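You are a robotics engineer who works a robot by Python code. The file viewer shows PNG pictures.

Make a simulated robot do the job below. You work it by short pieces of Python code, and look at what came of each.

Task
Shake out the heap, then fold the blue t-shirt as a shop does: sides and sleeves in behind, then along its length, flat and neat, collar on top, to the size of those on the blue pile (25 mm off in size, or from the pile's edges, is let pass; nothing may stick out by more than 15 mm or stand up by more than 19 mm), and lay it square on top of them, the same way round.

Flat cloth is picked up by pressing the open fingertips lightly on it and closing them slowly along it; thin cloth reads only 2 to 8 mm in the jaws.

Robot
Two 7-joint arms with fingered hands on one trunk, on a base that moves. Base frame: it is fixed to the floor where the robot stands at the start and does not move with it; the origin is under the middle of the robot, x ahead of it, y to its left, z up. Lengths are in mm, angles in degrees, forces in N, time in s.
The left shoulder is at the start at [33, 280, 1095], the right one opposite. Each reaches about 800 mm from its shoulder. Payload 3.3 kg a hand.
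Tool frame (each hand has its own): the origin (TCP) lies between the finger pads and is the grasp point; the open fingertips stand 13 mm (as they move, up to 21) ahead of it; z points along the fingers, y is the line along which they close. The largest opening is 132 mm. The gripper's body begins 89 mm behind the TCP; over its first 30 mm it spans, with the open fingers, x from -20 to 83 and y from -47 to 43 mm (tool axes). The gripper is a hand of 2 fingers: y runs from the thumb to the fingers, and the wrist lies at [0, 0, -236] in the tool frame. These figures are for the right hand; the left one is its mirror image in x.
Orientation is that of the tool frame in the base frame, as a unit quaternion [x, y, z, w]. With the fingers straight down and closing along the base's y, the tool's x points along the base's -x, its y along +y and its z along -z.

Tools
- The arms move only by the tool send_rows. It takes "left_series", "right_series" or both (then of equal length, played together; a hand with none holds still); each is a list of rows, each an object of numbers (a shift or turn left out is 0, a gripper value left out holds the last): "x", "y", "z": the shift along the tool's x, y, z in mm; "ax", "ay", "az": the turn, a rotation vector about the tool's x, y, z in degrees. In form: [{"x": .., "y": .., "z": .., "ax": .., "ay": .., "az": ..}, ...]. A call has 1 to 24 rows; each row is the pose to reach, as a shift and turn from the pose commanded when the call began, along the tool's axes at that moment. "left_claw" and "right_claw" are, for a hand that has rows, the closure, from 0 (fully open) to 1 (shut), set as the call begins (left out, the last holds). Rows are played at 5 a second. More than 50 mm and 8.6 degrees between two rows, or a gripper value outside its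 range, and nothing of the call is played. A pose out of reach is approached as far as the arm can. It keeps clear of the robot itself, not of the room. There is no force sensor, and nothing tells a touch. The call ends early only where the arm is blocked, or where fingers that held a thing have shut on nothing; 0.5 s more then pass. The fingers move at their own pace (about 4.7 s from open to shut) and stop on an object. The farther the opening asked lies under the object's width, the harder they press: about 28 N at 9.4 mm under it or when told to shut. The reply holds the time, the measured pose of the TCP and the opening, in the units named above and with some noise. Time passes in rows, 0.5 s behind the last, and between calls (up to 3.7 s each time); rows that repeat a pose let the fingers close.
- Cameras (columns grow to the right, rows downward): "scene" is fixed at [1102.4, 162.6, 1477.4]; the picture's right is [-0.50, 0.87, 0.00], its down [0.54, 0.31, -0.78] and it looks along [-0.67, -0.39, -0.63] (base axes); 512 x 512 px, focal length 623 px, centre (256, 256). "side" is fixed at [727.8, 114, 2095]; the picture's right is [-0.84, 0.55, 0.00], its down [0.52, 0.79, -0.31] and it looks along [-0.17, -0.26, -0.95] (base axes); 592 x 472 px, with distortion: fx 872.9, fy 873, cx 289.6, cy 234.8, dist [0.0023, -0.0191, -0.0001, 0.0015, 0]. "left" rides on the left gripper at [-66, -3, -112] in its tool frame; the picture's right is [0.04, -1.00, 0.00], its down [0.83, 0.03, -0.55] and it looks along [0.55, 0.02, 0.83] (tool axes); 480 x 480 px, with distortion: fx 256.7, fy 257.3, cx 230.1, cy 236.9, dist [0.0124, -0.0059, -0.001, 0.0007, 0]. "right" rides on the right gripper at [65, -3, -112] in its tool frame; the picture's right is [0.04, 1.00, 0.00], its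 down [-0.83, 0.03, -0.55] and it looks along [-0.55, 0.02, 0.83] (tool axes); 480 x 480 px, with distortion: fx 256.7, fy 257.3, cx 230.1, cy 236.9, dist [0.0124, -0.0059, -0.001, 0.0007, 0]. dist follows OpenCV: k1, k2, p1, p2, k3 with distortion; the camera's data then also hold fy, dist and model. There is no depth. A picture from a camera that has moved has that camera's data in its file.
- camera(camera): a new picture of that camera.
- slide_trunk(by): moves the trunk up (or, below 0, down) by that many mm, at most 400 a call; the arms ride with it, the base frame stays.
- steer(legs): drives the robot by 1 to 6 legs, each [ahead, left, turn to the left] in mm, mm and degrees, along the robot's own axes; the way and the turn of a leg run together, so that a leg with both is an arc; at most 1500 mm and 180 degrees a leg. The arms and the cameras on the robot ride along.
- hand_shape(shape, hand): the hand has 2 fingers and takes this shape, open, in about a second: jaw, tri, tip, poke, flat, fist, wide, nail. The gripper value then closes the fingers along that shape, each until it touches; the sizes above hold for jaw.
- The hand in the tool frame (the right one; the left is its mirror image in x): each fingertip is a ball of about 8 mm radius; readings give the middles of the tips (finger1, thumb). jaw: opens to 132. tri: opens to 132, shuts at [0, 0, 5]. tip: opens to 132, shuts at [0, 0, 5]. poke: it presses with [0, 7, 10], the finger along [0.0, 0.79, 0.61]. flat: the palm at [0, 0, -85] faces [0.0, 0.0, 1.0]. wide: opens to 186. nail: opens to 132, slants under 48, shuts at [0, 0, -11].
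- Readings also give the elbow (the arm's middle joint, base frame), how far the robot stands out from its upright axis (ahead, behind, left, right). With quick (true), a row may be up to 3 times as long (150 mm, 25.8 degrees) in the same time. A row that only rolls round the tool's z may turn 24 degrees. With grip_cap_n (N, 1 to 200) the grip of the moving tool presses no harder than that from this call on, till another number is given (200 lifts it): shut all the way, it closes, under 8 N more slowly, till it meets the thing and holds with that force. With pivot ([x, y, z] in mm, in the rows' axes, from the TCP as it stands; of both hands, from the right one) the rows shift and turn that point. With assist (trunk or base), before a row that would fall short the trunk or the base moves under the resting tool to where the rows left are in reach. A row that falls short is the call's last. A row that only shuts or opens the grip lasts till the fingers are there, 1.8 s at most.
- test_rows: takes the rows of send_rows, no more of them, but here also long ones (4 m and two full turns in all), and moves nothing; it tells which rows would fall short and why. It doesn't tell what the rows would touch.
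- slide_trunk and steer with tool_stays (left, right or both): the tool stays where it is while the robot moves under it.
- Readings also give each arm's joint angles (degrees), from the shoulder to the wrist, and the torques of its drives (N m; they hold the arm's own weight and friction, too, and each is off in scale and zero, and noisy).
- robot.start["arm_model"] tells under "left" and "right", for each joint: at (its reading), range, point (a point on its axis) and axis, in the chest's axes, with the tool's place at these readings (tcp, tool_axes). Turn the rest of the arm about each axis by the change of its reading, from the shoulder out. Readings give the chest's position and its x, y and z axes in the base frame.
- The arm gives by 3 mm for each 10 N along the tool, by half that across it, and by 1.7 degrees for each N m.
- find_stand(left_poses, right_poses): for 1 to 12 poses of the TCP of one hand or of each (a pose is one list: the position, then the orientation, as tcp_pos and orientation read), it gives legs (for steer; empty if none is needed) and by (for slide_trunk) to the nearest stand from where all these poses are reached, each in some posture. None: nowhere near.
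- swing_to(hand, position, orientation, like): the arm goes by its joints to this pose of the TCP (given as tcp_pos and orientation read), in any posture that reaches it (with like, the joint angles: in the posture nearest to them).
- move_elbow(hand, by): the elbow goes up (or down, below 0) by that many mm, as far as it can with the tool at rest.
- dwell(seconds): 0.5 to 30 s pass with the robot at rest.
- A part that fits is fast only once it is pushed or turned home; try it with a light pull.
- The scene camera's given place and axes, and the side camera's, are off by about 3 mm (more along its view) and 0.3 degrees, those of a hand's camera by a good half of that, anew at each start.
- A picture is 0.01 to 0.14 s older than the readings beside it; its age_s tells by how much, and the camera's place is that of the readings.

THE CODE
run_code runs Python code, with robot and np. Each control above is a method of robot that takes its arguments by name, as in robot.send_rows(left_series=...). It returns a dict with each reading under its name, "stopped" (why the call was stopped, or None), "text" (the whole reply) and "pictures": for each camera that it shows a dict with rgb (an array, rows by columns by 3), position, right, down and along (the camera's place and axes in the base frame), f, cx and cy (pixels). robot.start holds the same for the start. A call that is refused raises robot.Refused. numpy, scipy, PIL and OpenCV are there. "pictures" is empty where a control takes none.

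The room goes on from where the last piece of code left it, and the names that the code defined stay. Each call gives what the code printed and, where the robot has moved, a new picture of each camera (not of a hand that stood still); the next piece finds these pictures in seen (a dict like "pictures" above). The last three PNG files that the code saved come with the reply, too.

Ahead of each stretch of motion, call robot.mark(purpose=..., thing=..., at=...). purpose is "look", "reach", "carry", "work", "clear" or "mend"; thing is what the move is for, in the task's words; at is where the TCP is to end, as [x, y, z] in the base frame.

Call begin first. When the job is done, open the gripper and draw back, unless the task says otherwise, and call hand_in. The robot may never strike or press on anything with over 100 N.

Request:
begin()

```text
The code runs in /workdir/runs/start0.
t: 0.0
left_tcp_pos: [345.4, 30.6, 1085.5]
left_orientation: [-0.001, 1.0, 0.001, -0.001]
left_grip_width: 131.9
left_shape: jaw
left_fingertips: [[0.2, 73.9, 4.9], [0.0, -75.4, 4.4]]
left_joint angles: [156.3, -13.9, -119.9, 69.4, -74.0, 72.3, -103.5]
left_joint torques: [9.26, 6.61, 1.32, -4.0, -0.05, -0.03, 0.03]
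left_elbow: [172.0, 186.0, 1335.0]
right_tcp_pos: [284.1, -200.0, 1087.0]
right_orientation: [0.001, 1.0, 0.002, 0.0]
right_grip_width: 131.9
right_shape: jaw
right_fingertips: [[0.5, 74.1, 5.0], [-0.2, -74.1, 5.0]]
right_joint angles: [164.2, 23.4, -113.1, 110.6, -76.7, 62.3, 81.2]
right_joint torques: [7.06, -1.39, 2.57, -3.75, -0.06, -0.07, 0.17]
right_elbow: [136.0, -372.0, 1354.0]
trunk travel left (down, up): [-378.0, 383.0]
robot x, y, heading: [-1.7, -0.4, -0.1]
stands out: [440.0, 280.0, 340.0, 440.0]
chest position: [16.3, -1.2, 1095.7]
chest axes: [[0.9979, 0.0001, -0.0652], [0.0, 1.0, 0.0011], [0.0652, -0.0011, 0.9979]]
at 0 s; pictures: scene, right, left, side
```

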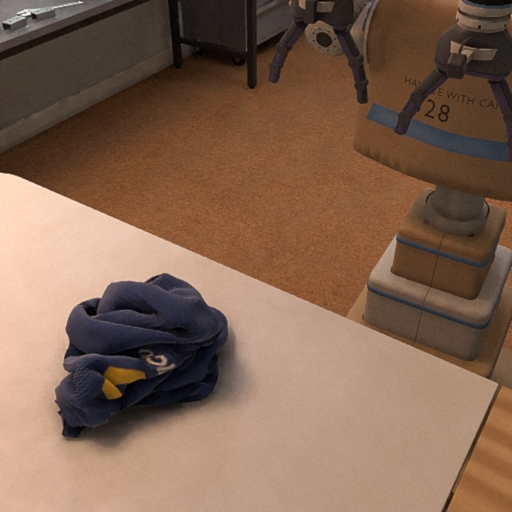

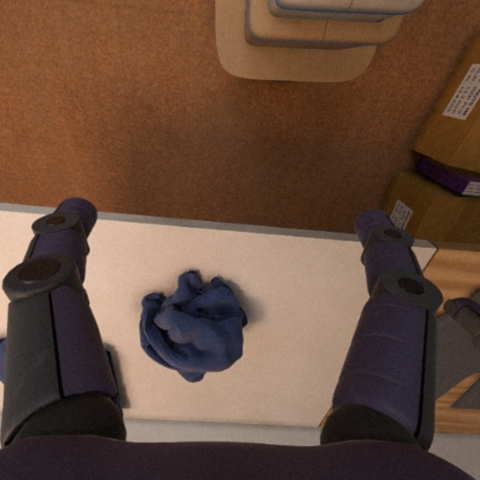

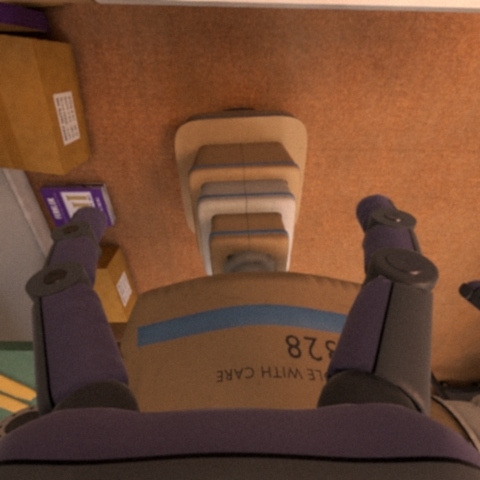

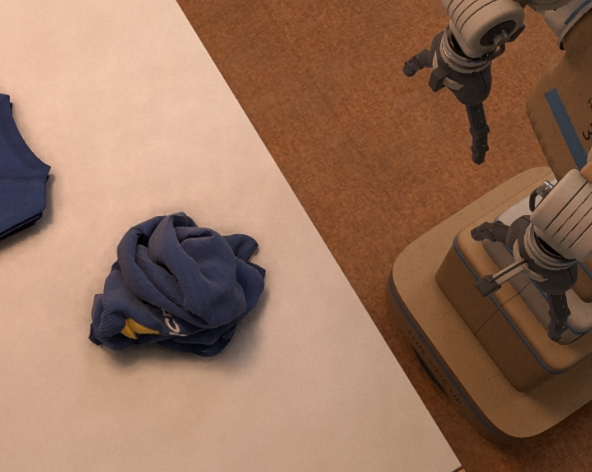

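```python
import os, json
from PIL import Image
print(os.getcwd())
for k,v in robot.start.items():
    if k not in ('pictures','text'): print(k, v)
for k,p in robot.start['pictures'].items():
    print(k,{a:b for a,b in p.items() if a!='rgb'})
    Image.fromarray(p['rgb']).resize((p['rgb'].shape[1]*2,p['rgb'].shape[0]*2),Image.LANCZOS).save(f's0_{k}.png')
```

```text
/workdir/runs/start0
stopped None
t 0.0
left_tcp_pos [345.4, 30.6, 1085.5]
left_orientation [-0.001, 1.0, 0.001, -0.001]
left_grip_width 131.9
left_shape jaw
left_fingertips [[0.2, 73.9, 4.9], [0.0, -75.4, 4.4]]
left_joint angles [156.3, -13.9, -119.9, 69.4, -74.0, 72.3, -103.5]
left_joint torques [9.26, 6.61, 1.32, -4.0, -0.05, -0.03, 0.03]
left_elbow [172.0, 186.0, 1335.0]
right_tcp_pos [284.1, -200.0, 1087.0]
right_orientation [0.001, 1.0, 0.002, 0.0]
right_grip_width 131.9
right_shape jaw
right_fingertips [[0.5, 74.1, 5.0], [-0.2, -74.1, 5.0]]
right_joint angles [164.2, 23.4, -113.1, 110.6, -76.7, 62.3, 81.2]
right_joint torques [7.06, -1.39, 2.57, -3.75, -0.06, -0.07, 0.17]
right_elbow [136.0, -372.0, 1354.0]
trunk travel left (down, up) [-378.0, 383.0]
robot x, y, heading [-1.7, -0.4, -0.1]
stands out [440.0, 280.0, 340.0, 440.0]
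chest position [16.3, -1.2, 1095.7]
chest axes [[0.9979, 0.0001, -0.0652], [0.0, 1.0, 0.0011], [0.0652, -0.0011, 0.9979]]
arm_model {'left': {'at': [156.27, -13.91, -119.91, 69.41, -73.99, 72.26, -103.54], 'range': [[-66.0, 170.0], [-23.0, 147.0], [-147.0, 147.0], [2.0, 144.0], [-84.0, 84.0], [-115.0, 115.0], [-172.0, 172.0]], 'point': [[16.7, 215.4, 0.6], [16.7, 281.4, 0.5], [50.6, 260.5, 78.2], [140.3, 187.9, 248.6], [243.1, 17.2, 265.9], [309.9, 33.0, 248.8], [313.6, 33.0, 193.9]], 'axis': [[-0.0001, -1.0, 0.0011], [-0.9167, 0.0005, 0.3997], [-0.3879, 0.2395, -0.89], [0.8425, 0.4837, -0.2371], [-0.2317, -0.0719, -0.9701], [-0.235, 0.9719, -0.0159], [-0.0669, 0.0001, 0.9978]], 'slides': [False, False, False, False, False, False, False], 'tcp': [325.8, 33.0, 12.9], 'tool_axes': [[-0.9978, -0.0014, -0.0669], [-0.0014, 1.0, -0.0002], [0.0669, -0.0001, -0.9978]]}, 'right': {'at': [164.19, 23.35, -113.05, 110.58, -76.74, 62.26, 81.18], 'range': [[-66.0, 170.0], [-23.0, 147.0], [-147.0, 147.0], [2.0, 144.0], [-84.0, 84.0], [-115.0, 115.0], [-172.0, 172.0]], 'point': [[16.7, -213.0, 1.0], [16.7, -279.0, 1.1], [38.3, -313.6, 78.4], [102.2, -370.3, 265.6], [184.5, -188.2, 275.3], [248.4, -197.9, 246.6], [252.1, -197.8, 191.7]], 'axis': [[-0.0001, -1.0, 0.0011], [0.9629, -0.0004, -0.2697], [0.2476, -0.3955, 0.8845], [-0.8442, 0.36, 0.3972], [0.3989, -0.0733, 0.9141], [0.1549, 0.9879, 0.0116], [0.0676, 0.0011, -0.9977]], 'slides': [False, False, False, False, False, False, False], 'tcp': [264.4, -197.6, 10.8], 'tool_axes': [[-0.9977, 0.002, -0.0676], [0.002, 1.0, 0.0012], [0.0676, 0.0011, -0.9977]]}}
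scene {'position': array([1102.4,  162.6, 1477.4]), 'right': array([-0.4991,  0.8665,  0.    ]), 'down': array([ 0.5441,  0.3134, -0.7783]), 'along': array([-0.6744, -0.3885, -0.6279]), 'f': 623.2, 'cx': 256.0, 'cy': 256.0, 'age_s': 0.08}
right {'position': array([ 219.1, -202. , 1198. ]), 'right': array([-0.0407,  0.9991,  0.0025]), 'down': array([0.8333, 0.0326, 0.5518]), 'along': array([ 0.5512,  0.0246, -0.834 ]), 'f': 256.7, 'cx': 230.1, 'cy': 236.9, 'fy': 257.3, 'dist': array([ 0.0124, -0.0059, -0.001 ,  0.0007,  0.    ]), 'model': 'radial', 'age_s': 0.05}
left {'position': array([ 411. ,   27.4, 1196.3]), 'right': array([-0.0374, -0.9993, -0.001 ]), 'down': array([-0.8316,  0.0306,  0.5545]), 'along': array([-0.554 ,  0.0216, -0.8322]), 'f': 256.7, 'cx': 230.1, 'cy': 236.9, 'fy': 257.3, 'dist': array([ 0.0124, -0.0059, -0.001 ,  0.0007,  0.    ]), 'model': 'radial', 'age_s': 0.031}
side {'position': array([ 727.8,  114. , 2095. ]), 'right': array([-0.836 ,  0.5488,  0.    ]), 'down': array([ 0.521 ,  0.7937, -0.3139]), 'along': array([-0.1722, -0.2624, -0.9495]), 'f': 872.9, 'cx': 289.6, 'cy': 234.8, 'fy': 873.0, 'dist': array([ 0.0023, -0.0191, -0.0001,  0.0015,  0.    ]), 'model': 'radial', 'age_s': 0.034}
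at 0 s; pictures: s0_right.png, s0_left.png, s0_side.png
```

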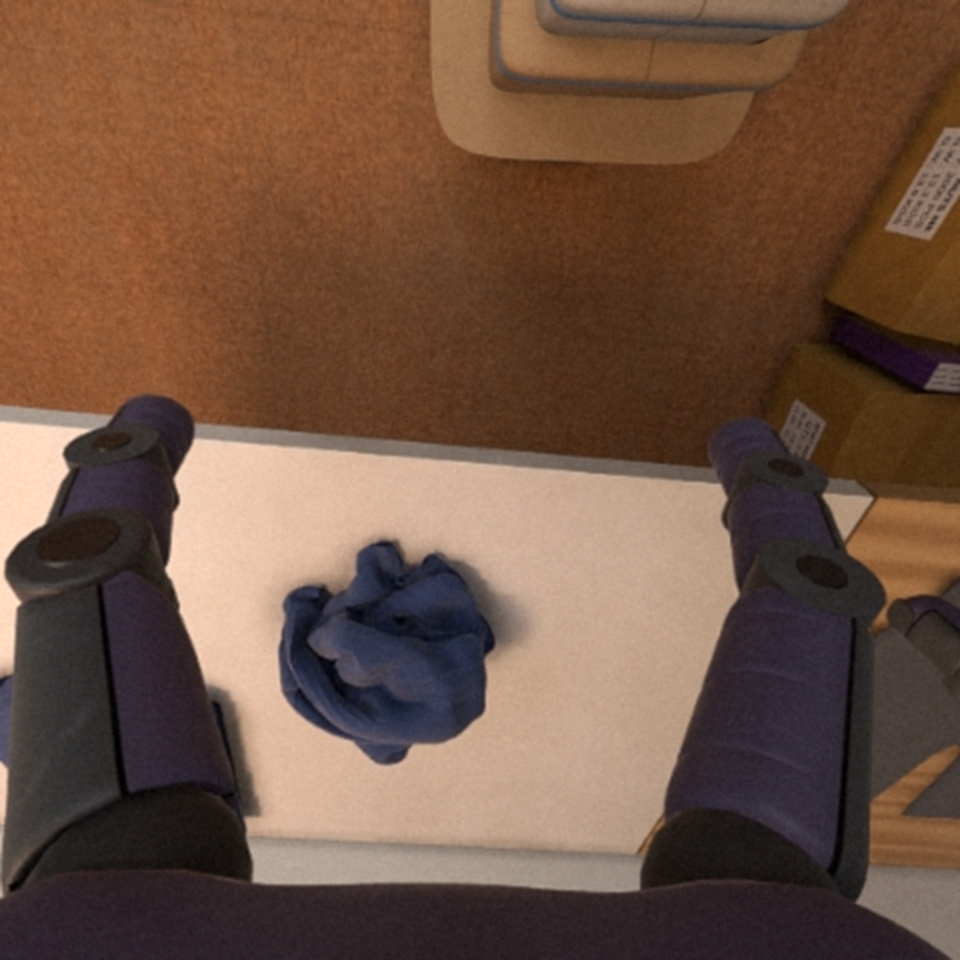

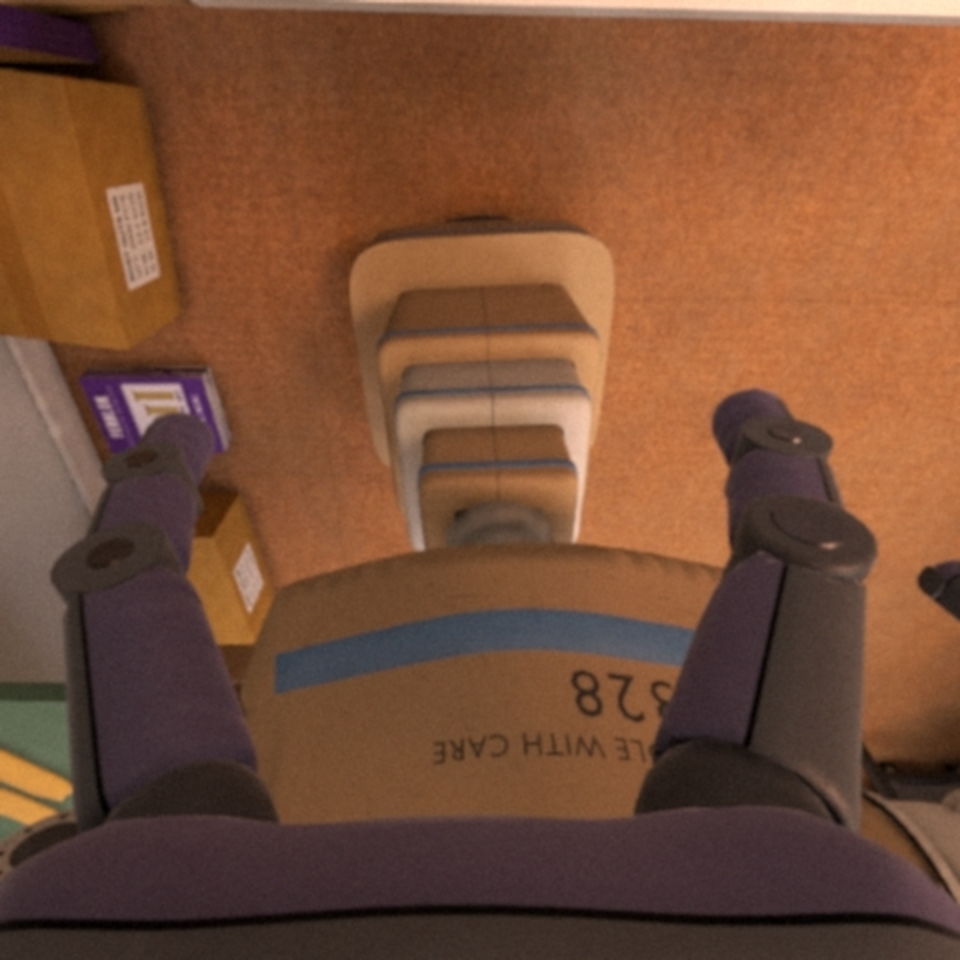

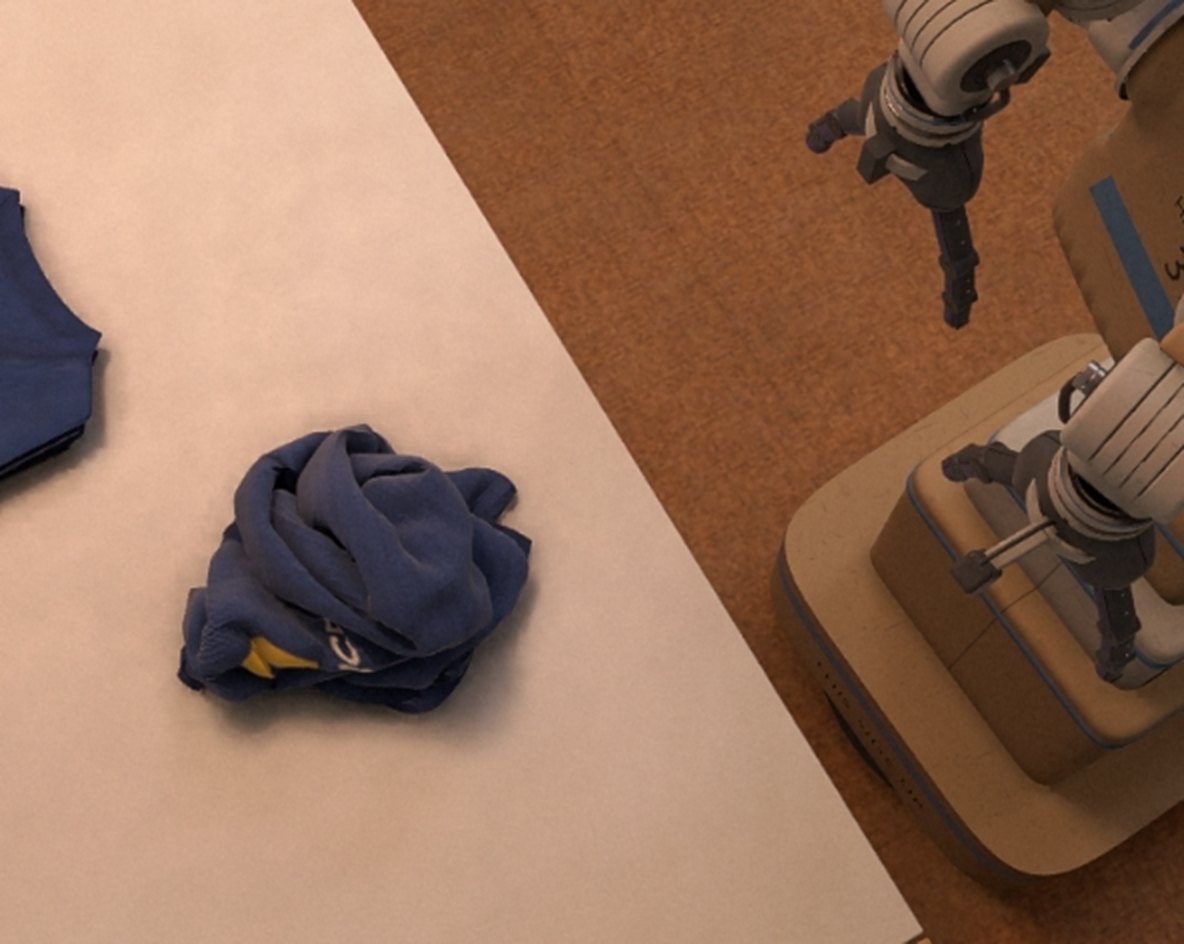

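```python
import cv2, time
from scipy.spatial.transform import Rotation as R
def KD(p):
    K=np.array([[p['f'],0,p['cx']],[0,p.get('fy',p['f']),p['cy']],[0,0,1.]])
    return K,np.array(p.get('dist',np.zeros(5)),float)
def ray(p,u,v):
    K,D=KD(p)
    x,y=cv2.undistortPoints(np.array([[[u,v]]],float),K,D)[0,0]
    d=x*np.array(p['right'])+y*np.array(p['down'])+np.array(p['along'])
    return np.array(p['position'],float),d/np.linalg.norm(d)
def onz(p,u,v,z):
    o,d=ray(p,u,v); return o+d*(z-o[2])/d[2]
def proj(p,X):
    X=np.atleast_2d(np.array(X,float))-np.array(p['position'])
    c=np.stack([X@p['right'],X@p['down'],X@p['along']],1)
    K,D=KD(p)
    x=c[:,0]/c[:,2];y=c[:,1]/c[:,2];r2=x*x+y*y
    k=1+D[0]*r2+D[1]*r2*r2+D[4]*r2**3
    xd=x*k+2*D[2]*x*y+D[3]*(r2+2*x*x); yd=y*k+D[2]*(r2+2*y*y)+2*D[3]*x*y
    uv=np.stack([K[0,0]*xd+K[0,2],K[1,1]*yd+K[1,2]],1)
    uv[(c[:,2]<=0)|(r2>4)]=-1e4
    return uv
def tri(*obs):
    A=np.zeros((3,3));b=np.zeros(3);rs=[]
    for p,u,v in obs:
        o,d=ray(p,u,v);M=np.eye(3)-np.outer(d,d);A+=M;b+=M@o;rs.append((o,M))
    X=np.linalg.solve(A,b)
    return X.round(1),[round(float(np.linalg.norm(M@(X-o))),1) for o,M in rs]
def crop(p,box,s,name,gamma=1.0):
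    im=p['rgb'][box[1]:box[3],box[0]:box[2]]
    im=(255*(im/255.)**gamma).astype(np.uint8)
    im=cv2.resize(im,None,fx=s,fy=s,interpolation=cv2.INTER_CUBIC)
    Image.fromarray(im).save(name)
S0=robot.start['pictures']
print(tri((S0['scene'],498,385),(S0['side'],461,467),(S0['right'],437,248)))
crop(S0['scene'],(20,240,270,470),4,'a.png',0.6)
crop(S0['side'],(60,180,300,390),4,'b.png',0.6)
crop(S0['right'],(110,240,280,400),6,'c.png',0.6)
```

```text
(array([479.6, 179. , 824.2]), [6.1, 6.5, 3.8])
at 0 s; pictures: a.png, b.png, c.png
```

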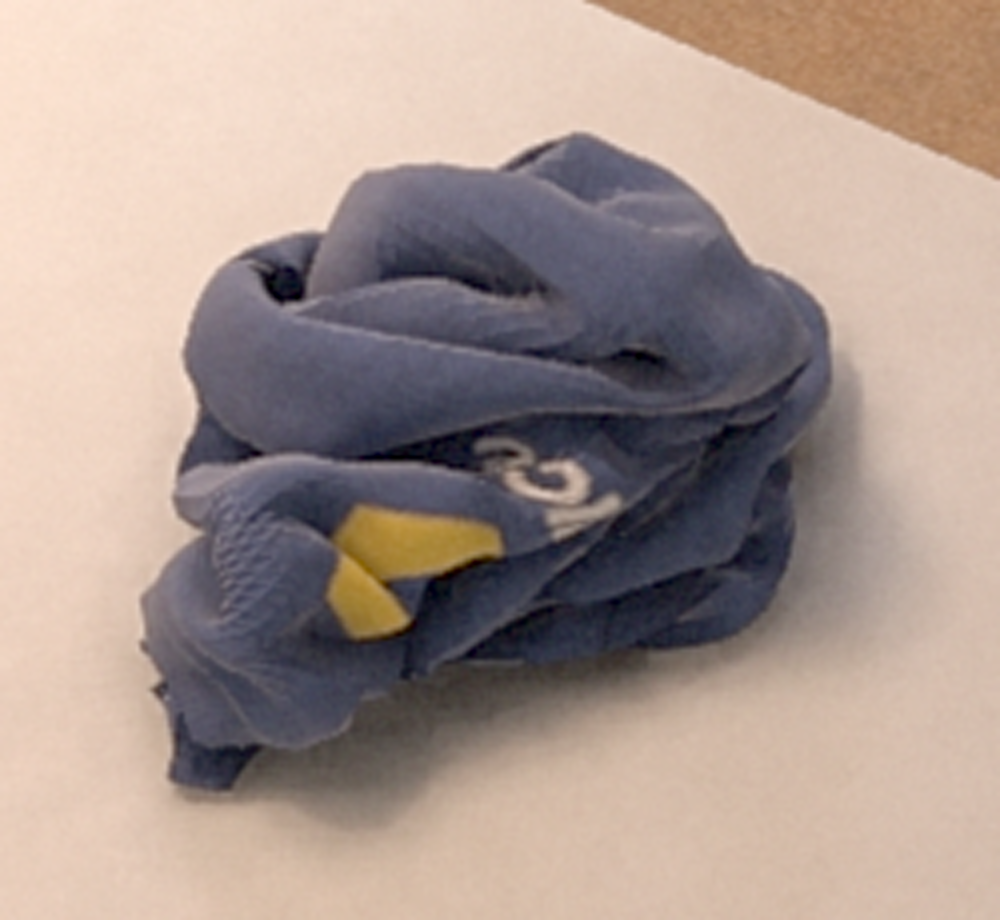

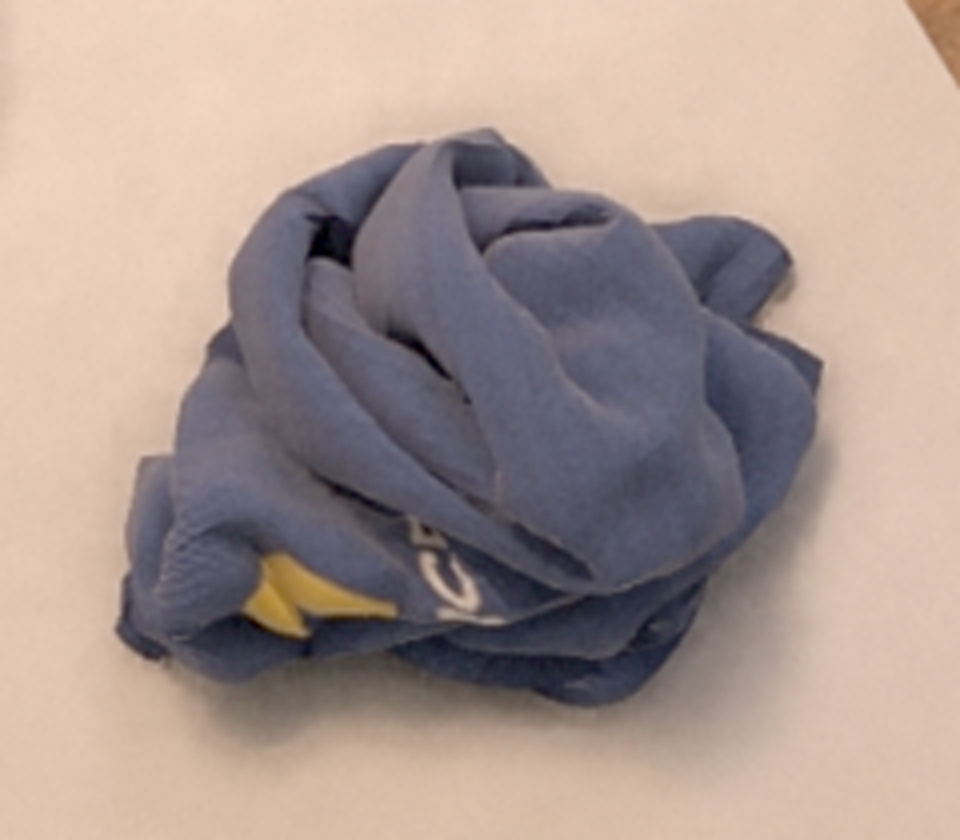

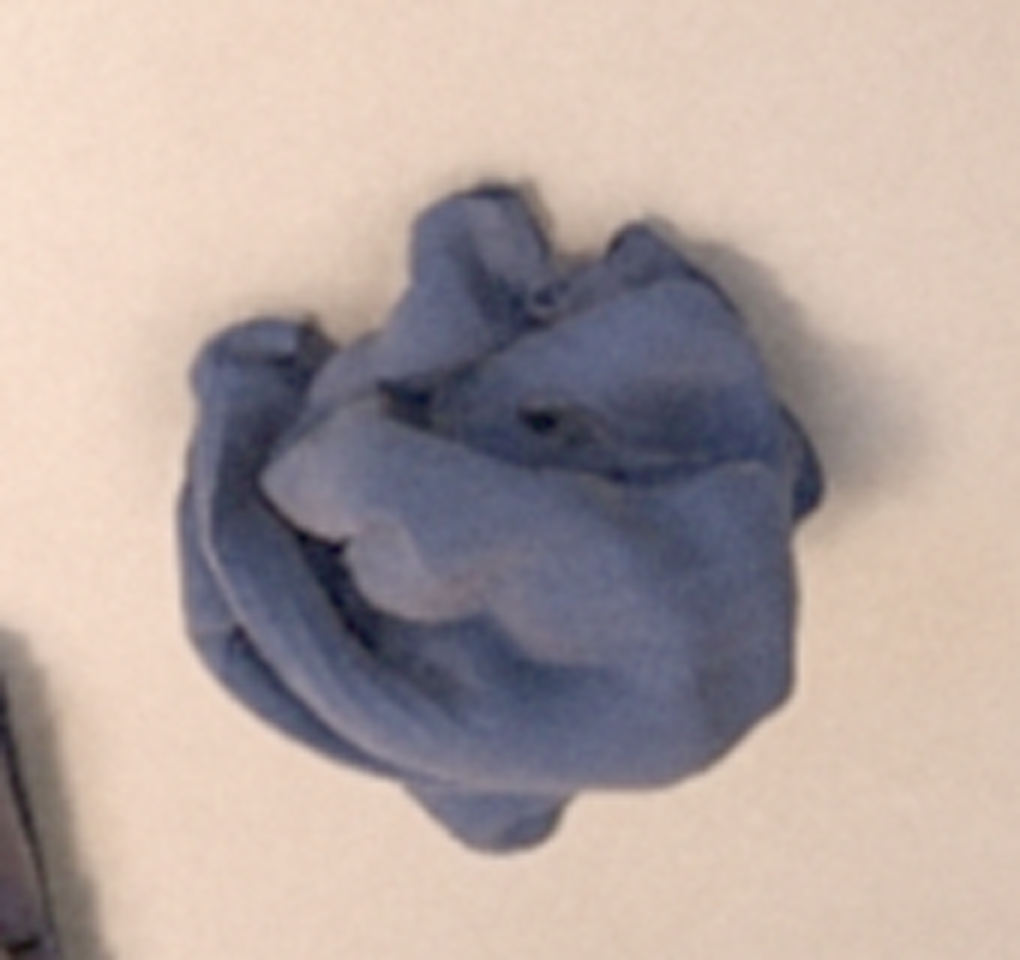

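```python
def ortho(p,z,x0=300,x1=1300,y0=-1100,y1=500,s=0.7,gamma=0.7,grid=100):
    # picture: up = +x (away from the robot), left = +y
    H=int((x1-x0)*s);W=int((y1-y0)*s)
    xs=x1-(np.arange(H)+.5)/s; ys=y1-(np.arange(W)+.5)/s
    X,Y=np.meshgrid(xs,ys,indexing='ij')
    uv=proj(p,np.stack([X.ravel(),Y.ravel(),np.full(X.size,z)],1)).astype(np.float32)
    im=cv2.remap(p['rgb'],uv[:,0].reshape(H,W),uv[:,1].reshape(H,W),cv2.INTER_CUBIC)
    im=np.ascontiguousarray((255*(im/255.)**gamma).astype(np.uint8))
    if grid:
        ov=im.copy()
        for x in range(int(np.ceil(x0/grid)*grid),int(x1)+1,grid):
            r=int((x1-x)*s);cv2.line(ov,(0,r),(W,r),(0,255,0),1)
        for y in range(int(np.ceil(y0/grid)*grid),int(y1)+1,grid):
            c=int((y1-y)*s);cv2.line(ov,(c,0),(c,H),(0,255,0),1)
        im=cv2.addWeighted(im,.75,ov,.25,0)
        for x in range(int(np.ceil(x0/grid)*grid),int(x1)+1,grid):
            cv2.putText(im,str(x),(2,int((x1-x)*s)-2),0,.45,(255,0,0),1)
        for y in range(int(np.ceil(y0/grid)*grid),int(y1)+1,grid):
            cv2.putText(im,str(y),(int((y1-y)*s)+2,12),0,.45,(255,0,0),1)
    return im
for k in ['scene','side','right']:
    Image.fromarray(ortho(S0[k],825)).save(f'o_{k}.png')
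for z in [810,820,830,840]:
    print(z,[onz(S0['scene'],*uv,z).round(0)[:2] for uv in [(498,385),(30,180)]],[onz(S0['side'],*uv,z).round(0)[:2] for uv in [(461,467),(176,0)]],[onz(S0['right'],*uv,z).round(0)[:2] for uv in [(437,248),(0,210)]],[onz(S0['left'],*uv,z).round(0)[:2] for uv in [(100,1),(479,9)]])
```

```text
810 [array([463., 173.]), array([ 401., -765.])] [array([482., 184.]), array([ 426., -699.])] [array([486., 194.]), array([ 437., -580.])] [array([475., 171.]), array([ 452., -255.])]
820 [array([473., 173.]), array([ 412., -751.])] [array([484., 183.]), array([ 428., -693.])] [array([479., 184.]), array([ 431., -570.])] [array([473., 167.]), array([ 451., -248.])]
830 [array([482., 173.]), array([ 422., -737.])] [array([486., 183.]), array([ 430., -687.])] [array([472., 174.]), array([ 426., -561.])] [array([472., 164.]), array([ 450., -241.])]
840 [array([492., 173.]), array([ 433., -724.])] [array([488., 182.]), array([ 433., -680.])] [array([465., 164.]), array([ 420., -551.])] [array([470., 160.]), array([ 449., -233.])]
at 0 s; pictures: o_scene.png, o_side.png, o_right.png
```

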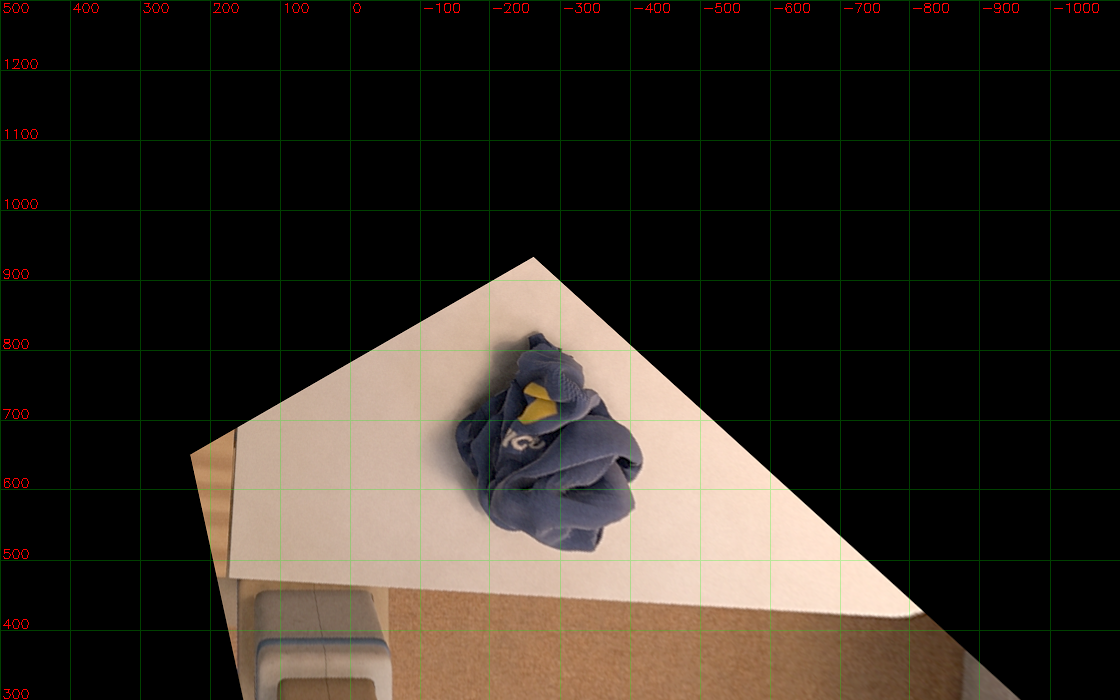

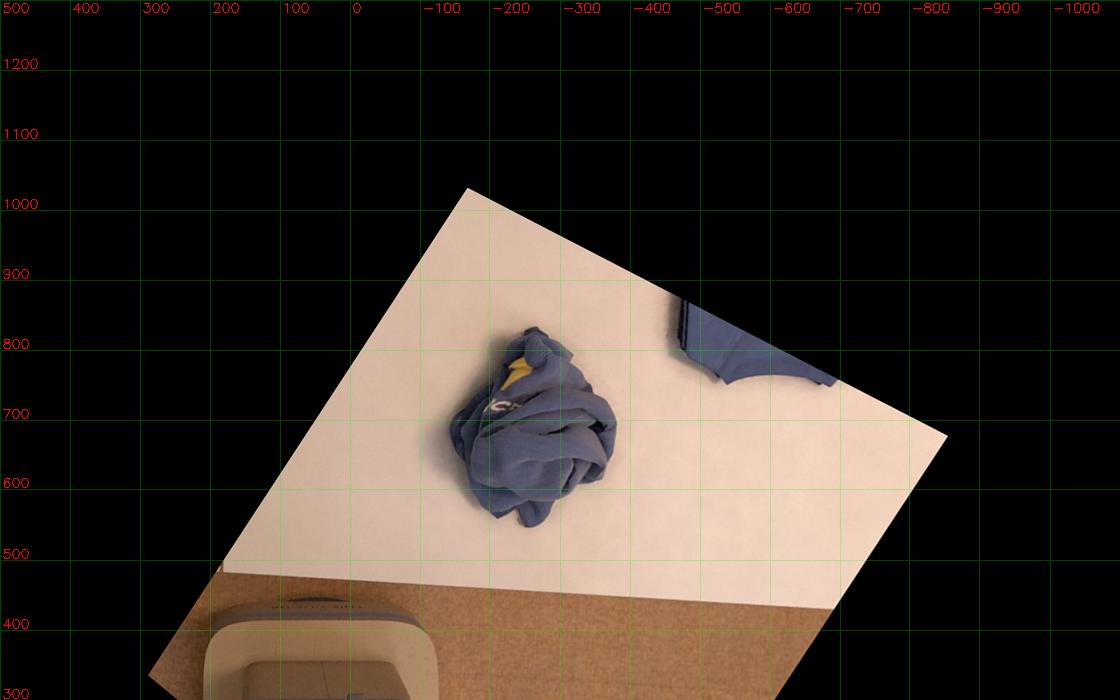

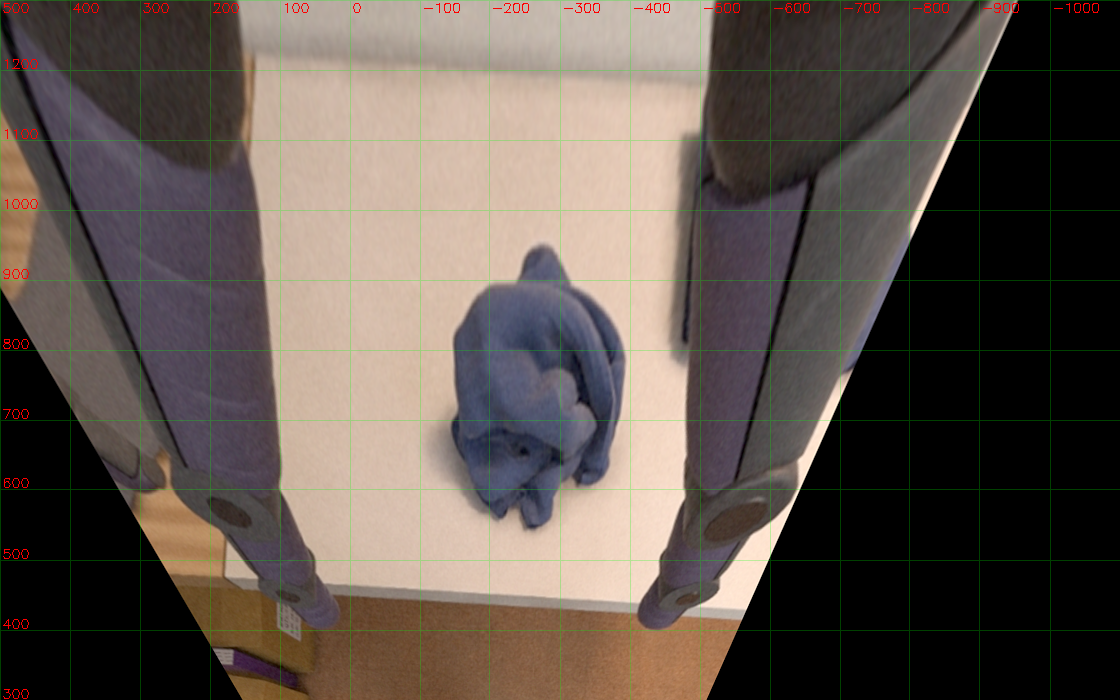

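```python
import inspect
print([m for m in dir(robot) if not m.startswith('_')])
for m in ['send_rows','test_rows','find_stand','swing_to','steer','slide_trunk','mark','camera']:
    try: print(m,inspect.signature(getattr(robot,m)))
    except Exception as e: print(m,e)
crop(S0['scene'],(312,0,512,420),2.4,'a.png',0.7)
crop(S0['side'],(370,0,592,472),2.2,'b.png',0.7)
crop(S0['right'],(300,140,480,460),3,'c.png',0.7)
# robot front features
for nm,uv in [('band',(440,142)),('chest bottom',(420,180))]:
    for x in (100,130,160):
        o,d=ray(S0['scene'],*uv); print(nm,x,(o+d*(x-o[0])/d[0]).round())
for nm,uv in [('band',(245,313)),('chest bottom',(248,273)),('box3',(246,232)),('box2',(246,195)),('box1',(243,165)),('base',(240,115))]:
    for x in (70,100,130,160,250):
        o,d=ray(S0['left'],*uv); print('L',nm,x,(o+d*(x-o[0])/d[0]).round())
```

```text
['Refused', 'start']
send_rows (**given)
test_rows (**given)
find_stand (**given)
swing_to (**given)
steer (**given)
slide_trunk (**given)
mark (**given)
camera (**given)
band 100 [100. -44. 949.]
band 130 [130. -38. 965.]
band 160 [160. -32. 981.]
chest bottom 100 [100. -66. 865.]
chest bottom 130 [130. -59. 883.]
chest bottom 160 [160. -52. 901.]
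L band 70 [ 70.  16. 912.]
L band 100 [100.  17. 937.]
L band 130 [130.  18. 962.]
L band 160 [160.  19. 987.]
L band 250 [ 250.   22. 1062.]
L chest bottom 70 [ 70.   5. 814.]
L chest bottom 100 [100.   7. 848.]
L chest bottom 130 [130.   9. 881.]
L chest bottom 160 [160.  11. 915.]
L chest bottom 250 [ 250.   17. 1016.]
L box3 70 [ 70.   2. 665.]
L box3 100 [100.   4. 711.]
L box3 130 [130.   6. 758.]
L box3 160 [160.   8. 805.]
L box3 250 [250.  15. 945.]
L box2 70 [ 70.  -9. 449.]
L box2 100 [100.  -6. 515.]
L box2 130 [130.  -3. 581.]
L box2 160 [160.   0. 646.]
L box2 250 [250.  10. 844.]
L box1 70 [ 70. -12. 157.]
L box1 100 [100.  -8. 249.]
L box1 130 [130.  -5. 340.]
L box1 160 [160.  -1. 432.]
L box1 250 [250.   9. 706.]
L base 70 [   70.   -38. -1092.]
L base 100 [ 100.  -32. -891.]
L base 130 [ 130.  -26. -690.]
L base 160 [ 160.  -20. -488.]
L base 250 [250.  -3. 116.]
at 0 s; pictures: a.png, b.png, c.png
```

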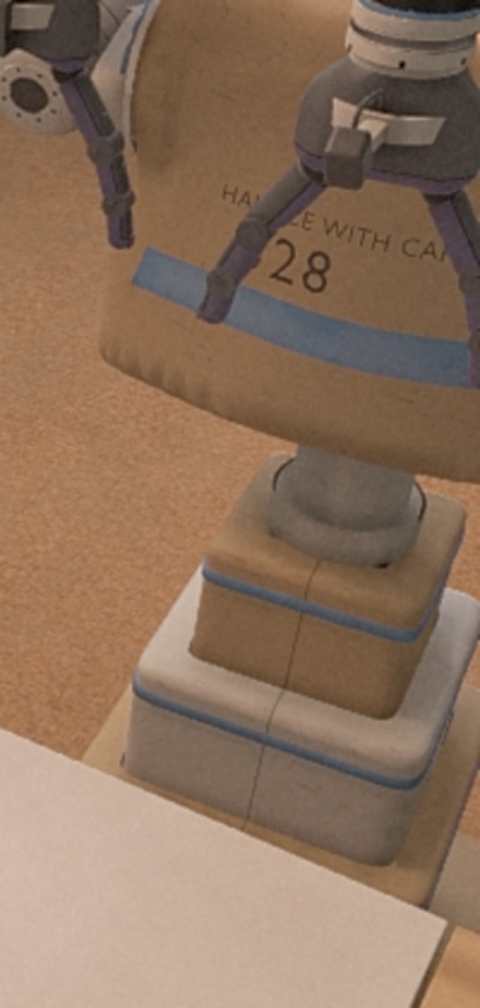

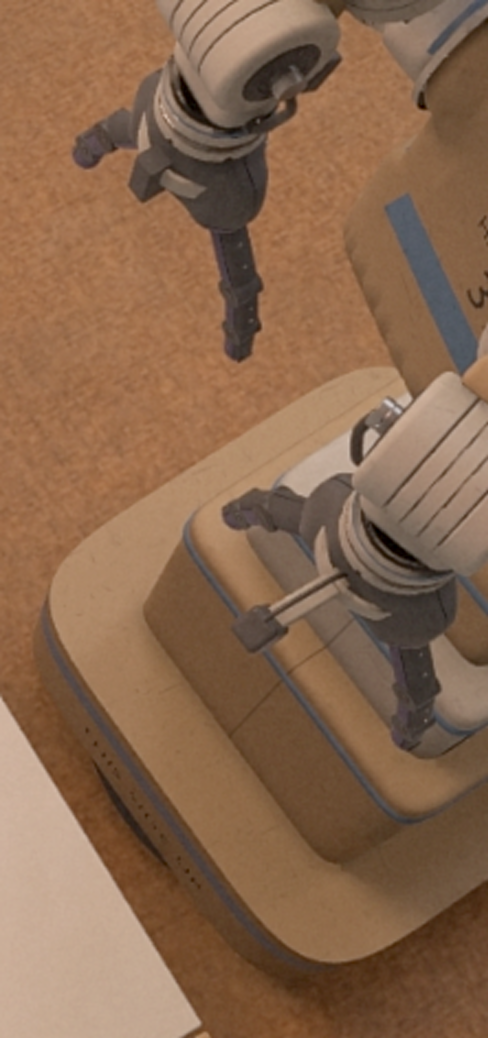

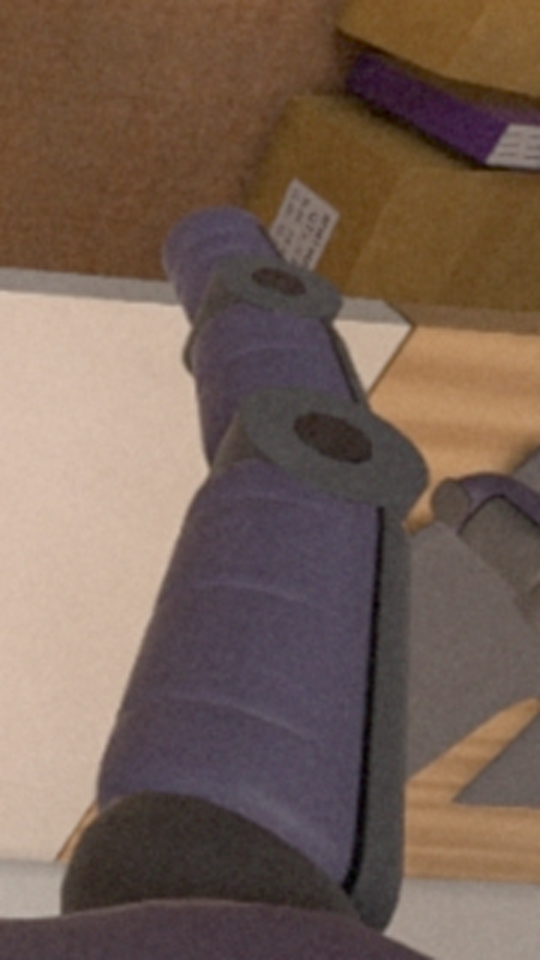

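```python
from scipy.spatial.transform import Slerp
from scipy.optimize import least_squares
AM=robot.start['arm_model']
ST={'r':robot.start}
CMD={}
def sync(r,hands=('left','right')):
    ST['r']=r
    for h in hands: CMD[h]=(np.array(r[h+'_tcp_pos'],float),R.from_quat(r[h+'_orientation']))
sync(robot.start)
def show(r=None):
    r=r or ST['r']
    print('t',r['t'],'stopped',r['stopped'],'base',r.get('robot x, y, heading'),'chest',r.get('chest position'),r.get('chest axes')[0])
    for h in ('left','right'):
        Rm=R.from_quat(r[h+'_orientation']).as_matrix()
        print(' ',h,r[h+'_tcp_pos'],'z',Rm[:,2].round(2),'y',Rm[:,1].round(2),'w',r[h+'_grip_width'],'q',r[h+'_joint angles'],'elb',r[h+'_elbow'])
def fk(h,q,full=False):
    m=AM[h];Rm=np.eye(3);t=np.zeros(3);pts=[]
    for p,a,q0,qq in zip(m['point'],m['axis'],m['at'],q):
        p=np.array(p);a=np.array(a);a=a/np.linalg.norm(a)
        pts.append(Rm@p+t)
        Ri=R.from_rotvec(a*np.radians(qq-q0)).as_matrix()
        t=t+Rm@(p-Ri@p);Rm=Rm@Ri
    P=Rm@np.array(m['tcp'])+t;A=Rm@np.array(m['tool_axes']).T
    return (P,A,np.array(pts)) if full else (P,A)
def ori(z,y):
    z=np.array(z,float);z/=np.linalg.norm(z);y=np.array(y,float);y-=z*(y@z);y/=np.linalg.norm(y)
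    return R.from_matrix(np.stack([np.cross(y,z),y,z],1))
def mkrows(h,poses):
    p0,R0=CMD[h];rows=[]
    for p,Rr in poses:
        d=R0.inv().apply(np.array(p,float)-p0);a=(R0.inv()*Rr).as_rotvec(degrees=True)
        rows.append(dict(x=float(d[0]),y=float(d[1]),z=float(d[2]),ax=float(a[0]),ay=float(a[1]),az=float(a[2])))
    return rows
robot.mark(purpose='reach',thing='heap (blue t-shirt)',at=[550,-250,1085])
r=robot.steer(legs=[[205,-255,-3.5]]);sync(r);show()
```

```text
t 2.8 stopped None base [196.1, -257.4, -3.9] chest [214.0, -259.8, 1095.7] [0.9959, -0.0622, -0.0651]
  left [544.4, -248.6, 1085.5] z [-0.  0. -1.] y [0.06 1.   0.  ] w 131.9 q [156.3, -14.1, -120.1, 69.3, -73.9, 72.5, -103.6] elb [381.0, -83.0, 1335.0]
  right [468.5, -474.9, 1087.0] z [-0.  0. -1.] y [0.06 1.   0.  ] w 131.9 q [164.2, 23.4, -113.0, 110.6, -76.7, 62.3, 81.2] elb [310.0, -638.0, 1353.0]
at 3 s; pictures: scene, right, left, side
```

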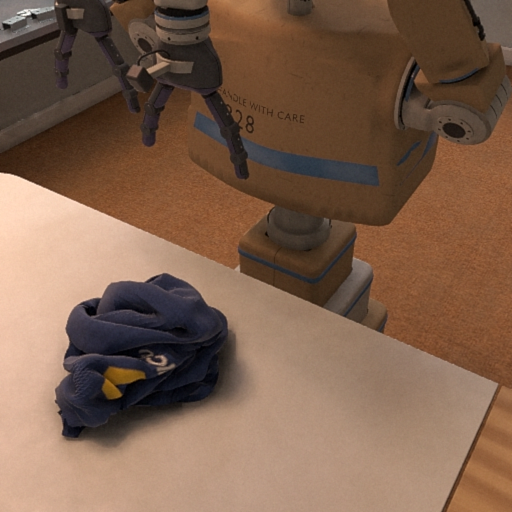

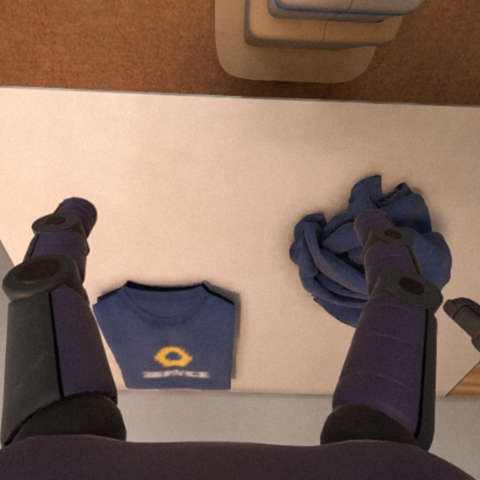

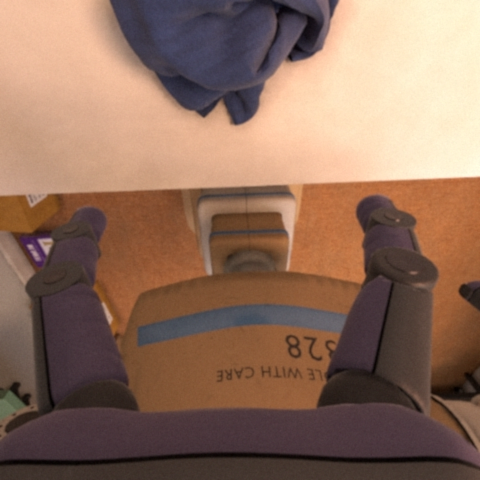

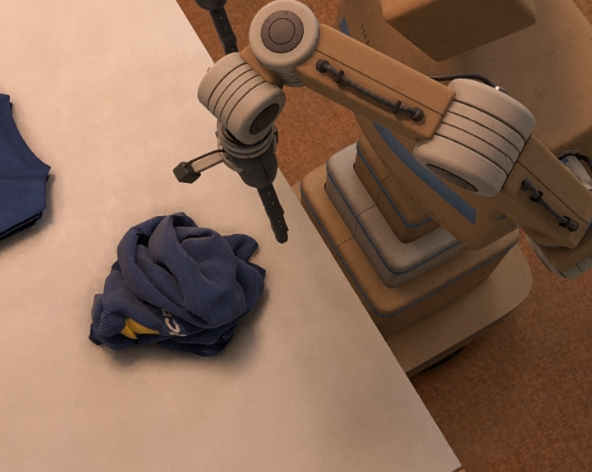

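```python
S1=dict(seen)
def stack(cam,n=6):
    ps=[robot.camera(camera=cam)['pictures'][cam] for i in range(n)]
    p=dict(ps[-1]);p['rgb']=np.mean([q['rgb'].astype(float) for q in ps],0).round().astype(np.uint8)
    for k in ('position','right','down','along'): p[k]=np.mean([q[k] for q in ps],0)
    return p
t0=time.time()
S1['right']=stack('right',3);print(time.time()-t0)
crop(S1['right'],(80,265,255,405),6,'a.png',0.7)
crop(S1['side'],(0,80,90,260),6,'b.png',0.7)
Image.fromarray(ortho(S1['right'],850,700,1200,-850,-350,2,grid=50)).save('c.png')
```

```text
1.111227035522461
at 3 s; pictures: a.png, b.png, c.png
```

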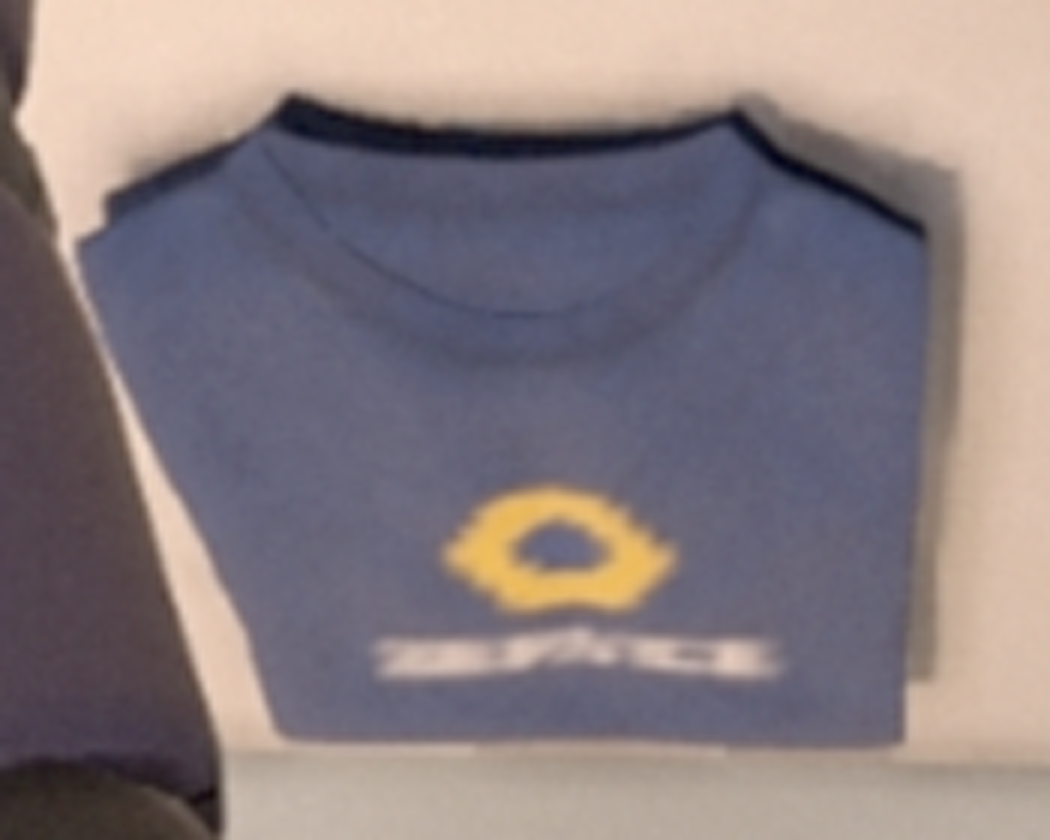

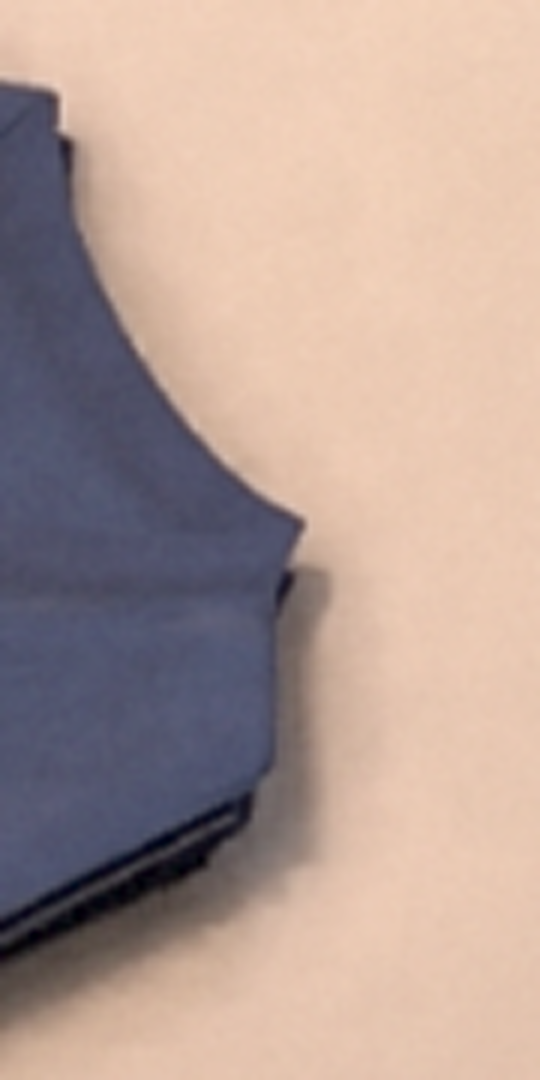

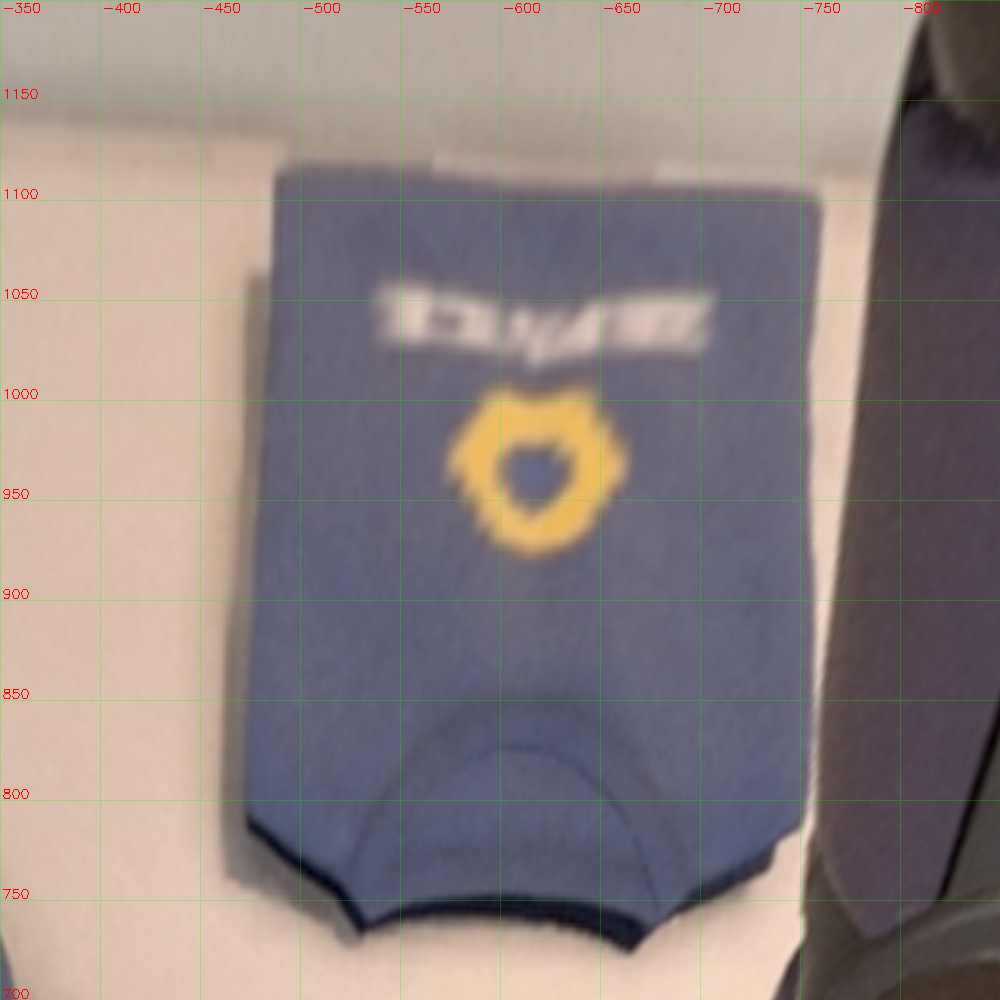

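```python
print(tri((S1['right'],202.2,283.8),(S1['side'],50.5,167)))
print(tri((S1['right'],234.2,304.7),(S1['side'],45.3,208.7)))
print(tri((S1['right'],125.8,285.8),(S1['side'],9.7,95.5)))
for z in (850,860,870):
    print(z,[onz(S1['right'],80+u/6,265+v/6,z).round()[:2] for u,v in [(733,113),(925,238),(903,745),(283,738),(78,243),(275,125)]])
# heap features: yellow tip, far tip, near tips
print('yellow',tri((S0['scene'],20+502/4,240+552/4),(S0['side'],60+397/4,180+612/4)))
print('far tip',tri((S0['scene'],20+172/4,240+778/4),(S0['side'],60+118/4,180+628/4)))
print('near tip',tri((S1['left'],235,124),(S0['side'],60+792/4,180+262/4),(S1['right'],380,176)))
print('near tip2',tri((S1['left'],203,116),(S0['side'],60+822/4,180+362/4),(S1['right'],404,183)))
S1['left']=stack('left',3);S1['side']=stack('side',4);S1['scene']=stack('scene',4)
crop(S1['left'],(100,0,350,140),4,'a.png',0.6)
crop(S1['right'],(280,165,460,335),5,'b.png',0.6)
crop(S1['scene'],(40,330,190,450),7,'c.png',0.5)
```

```text
(array([ 750.5, -533. ,  834.3]), [0.3, 0.3])
(array([ 790.2, -470.5,  850.9]), [2.3, 2.3])
(array([ 746.1, -676.7,  839.8]), [1.4, 1.4])
850 [array([ 736., -531.]), array([ 793., -472.]), array([1118., -487.]), array([1104., -759.]), array([ 788., -750.]), array([ 737., -672.])]
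860 [array([ 726., -529.]), array([ 782., -472.]), array([1097., -486.]), array([1083., -751.]), array([ 777., -742.]), array([ 728., -667.])]
870 [array([ 717., -527.]), array([ 771., -472.]), array([1077., -486.]), array([1063., -742.]), array([ 766., -734.]), array([ 718., -661.])]
yellow (array([ 741.9, -198.3,  890.9]), [0.5, 0.5])
far tip (array([ 830.3, -261.4,  841.4]), [0.1, 0.1])
near tip (array([ 545.4, -251.7,  826. ]), [4.1, 3.3, 1.2])
near tip2 (array([ 558. , -211.3,  824.8]), [2.9, 2.0, 1.3])
at 3 s; pictures: a.png, b.png, c.png
```

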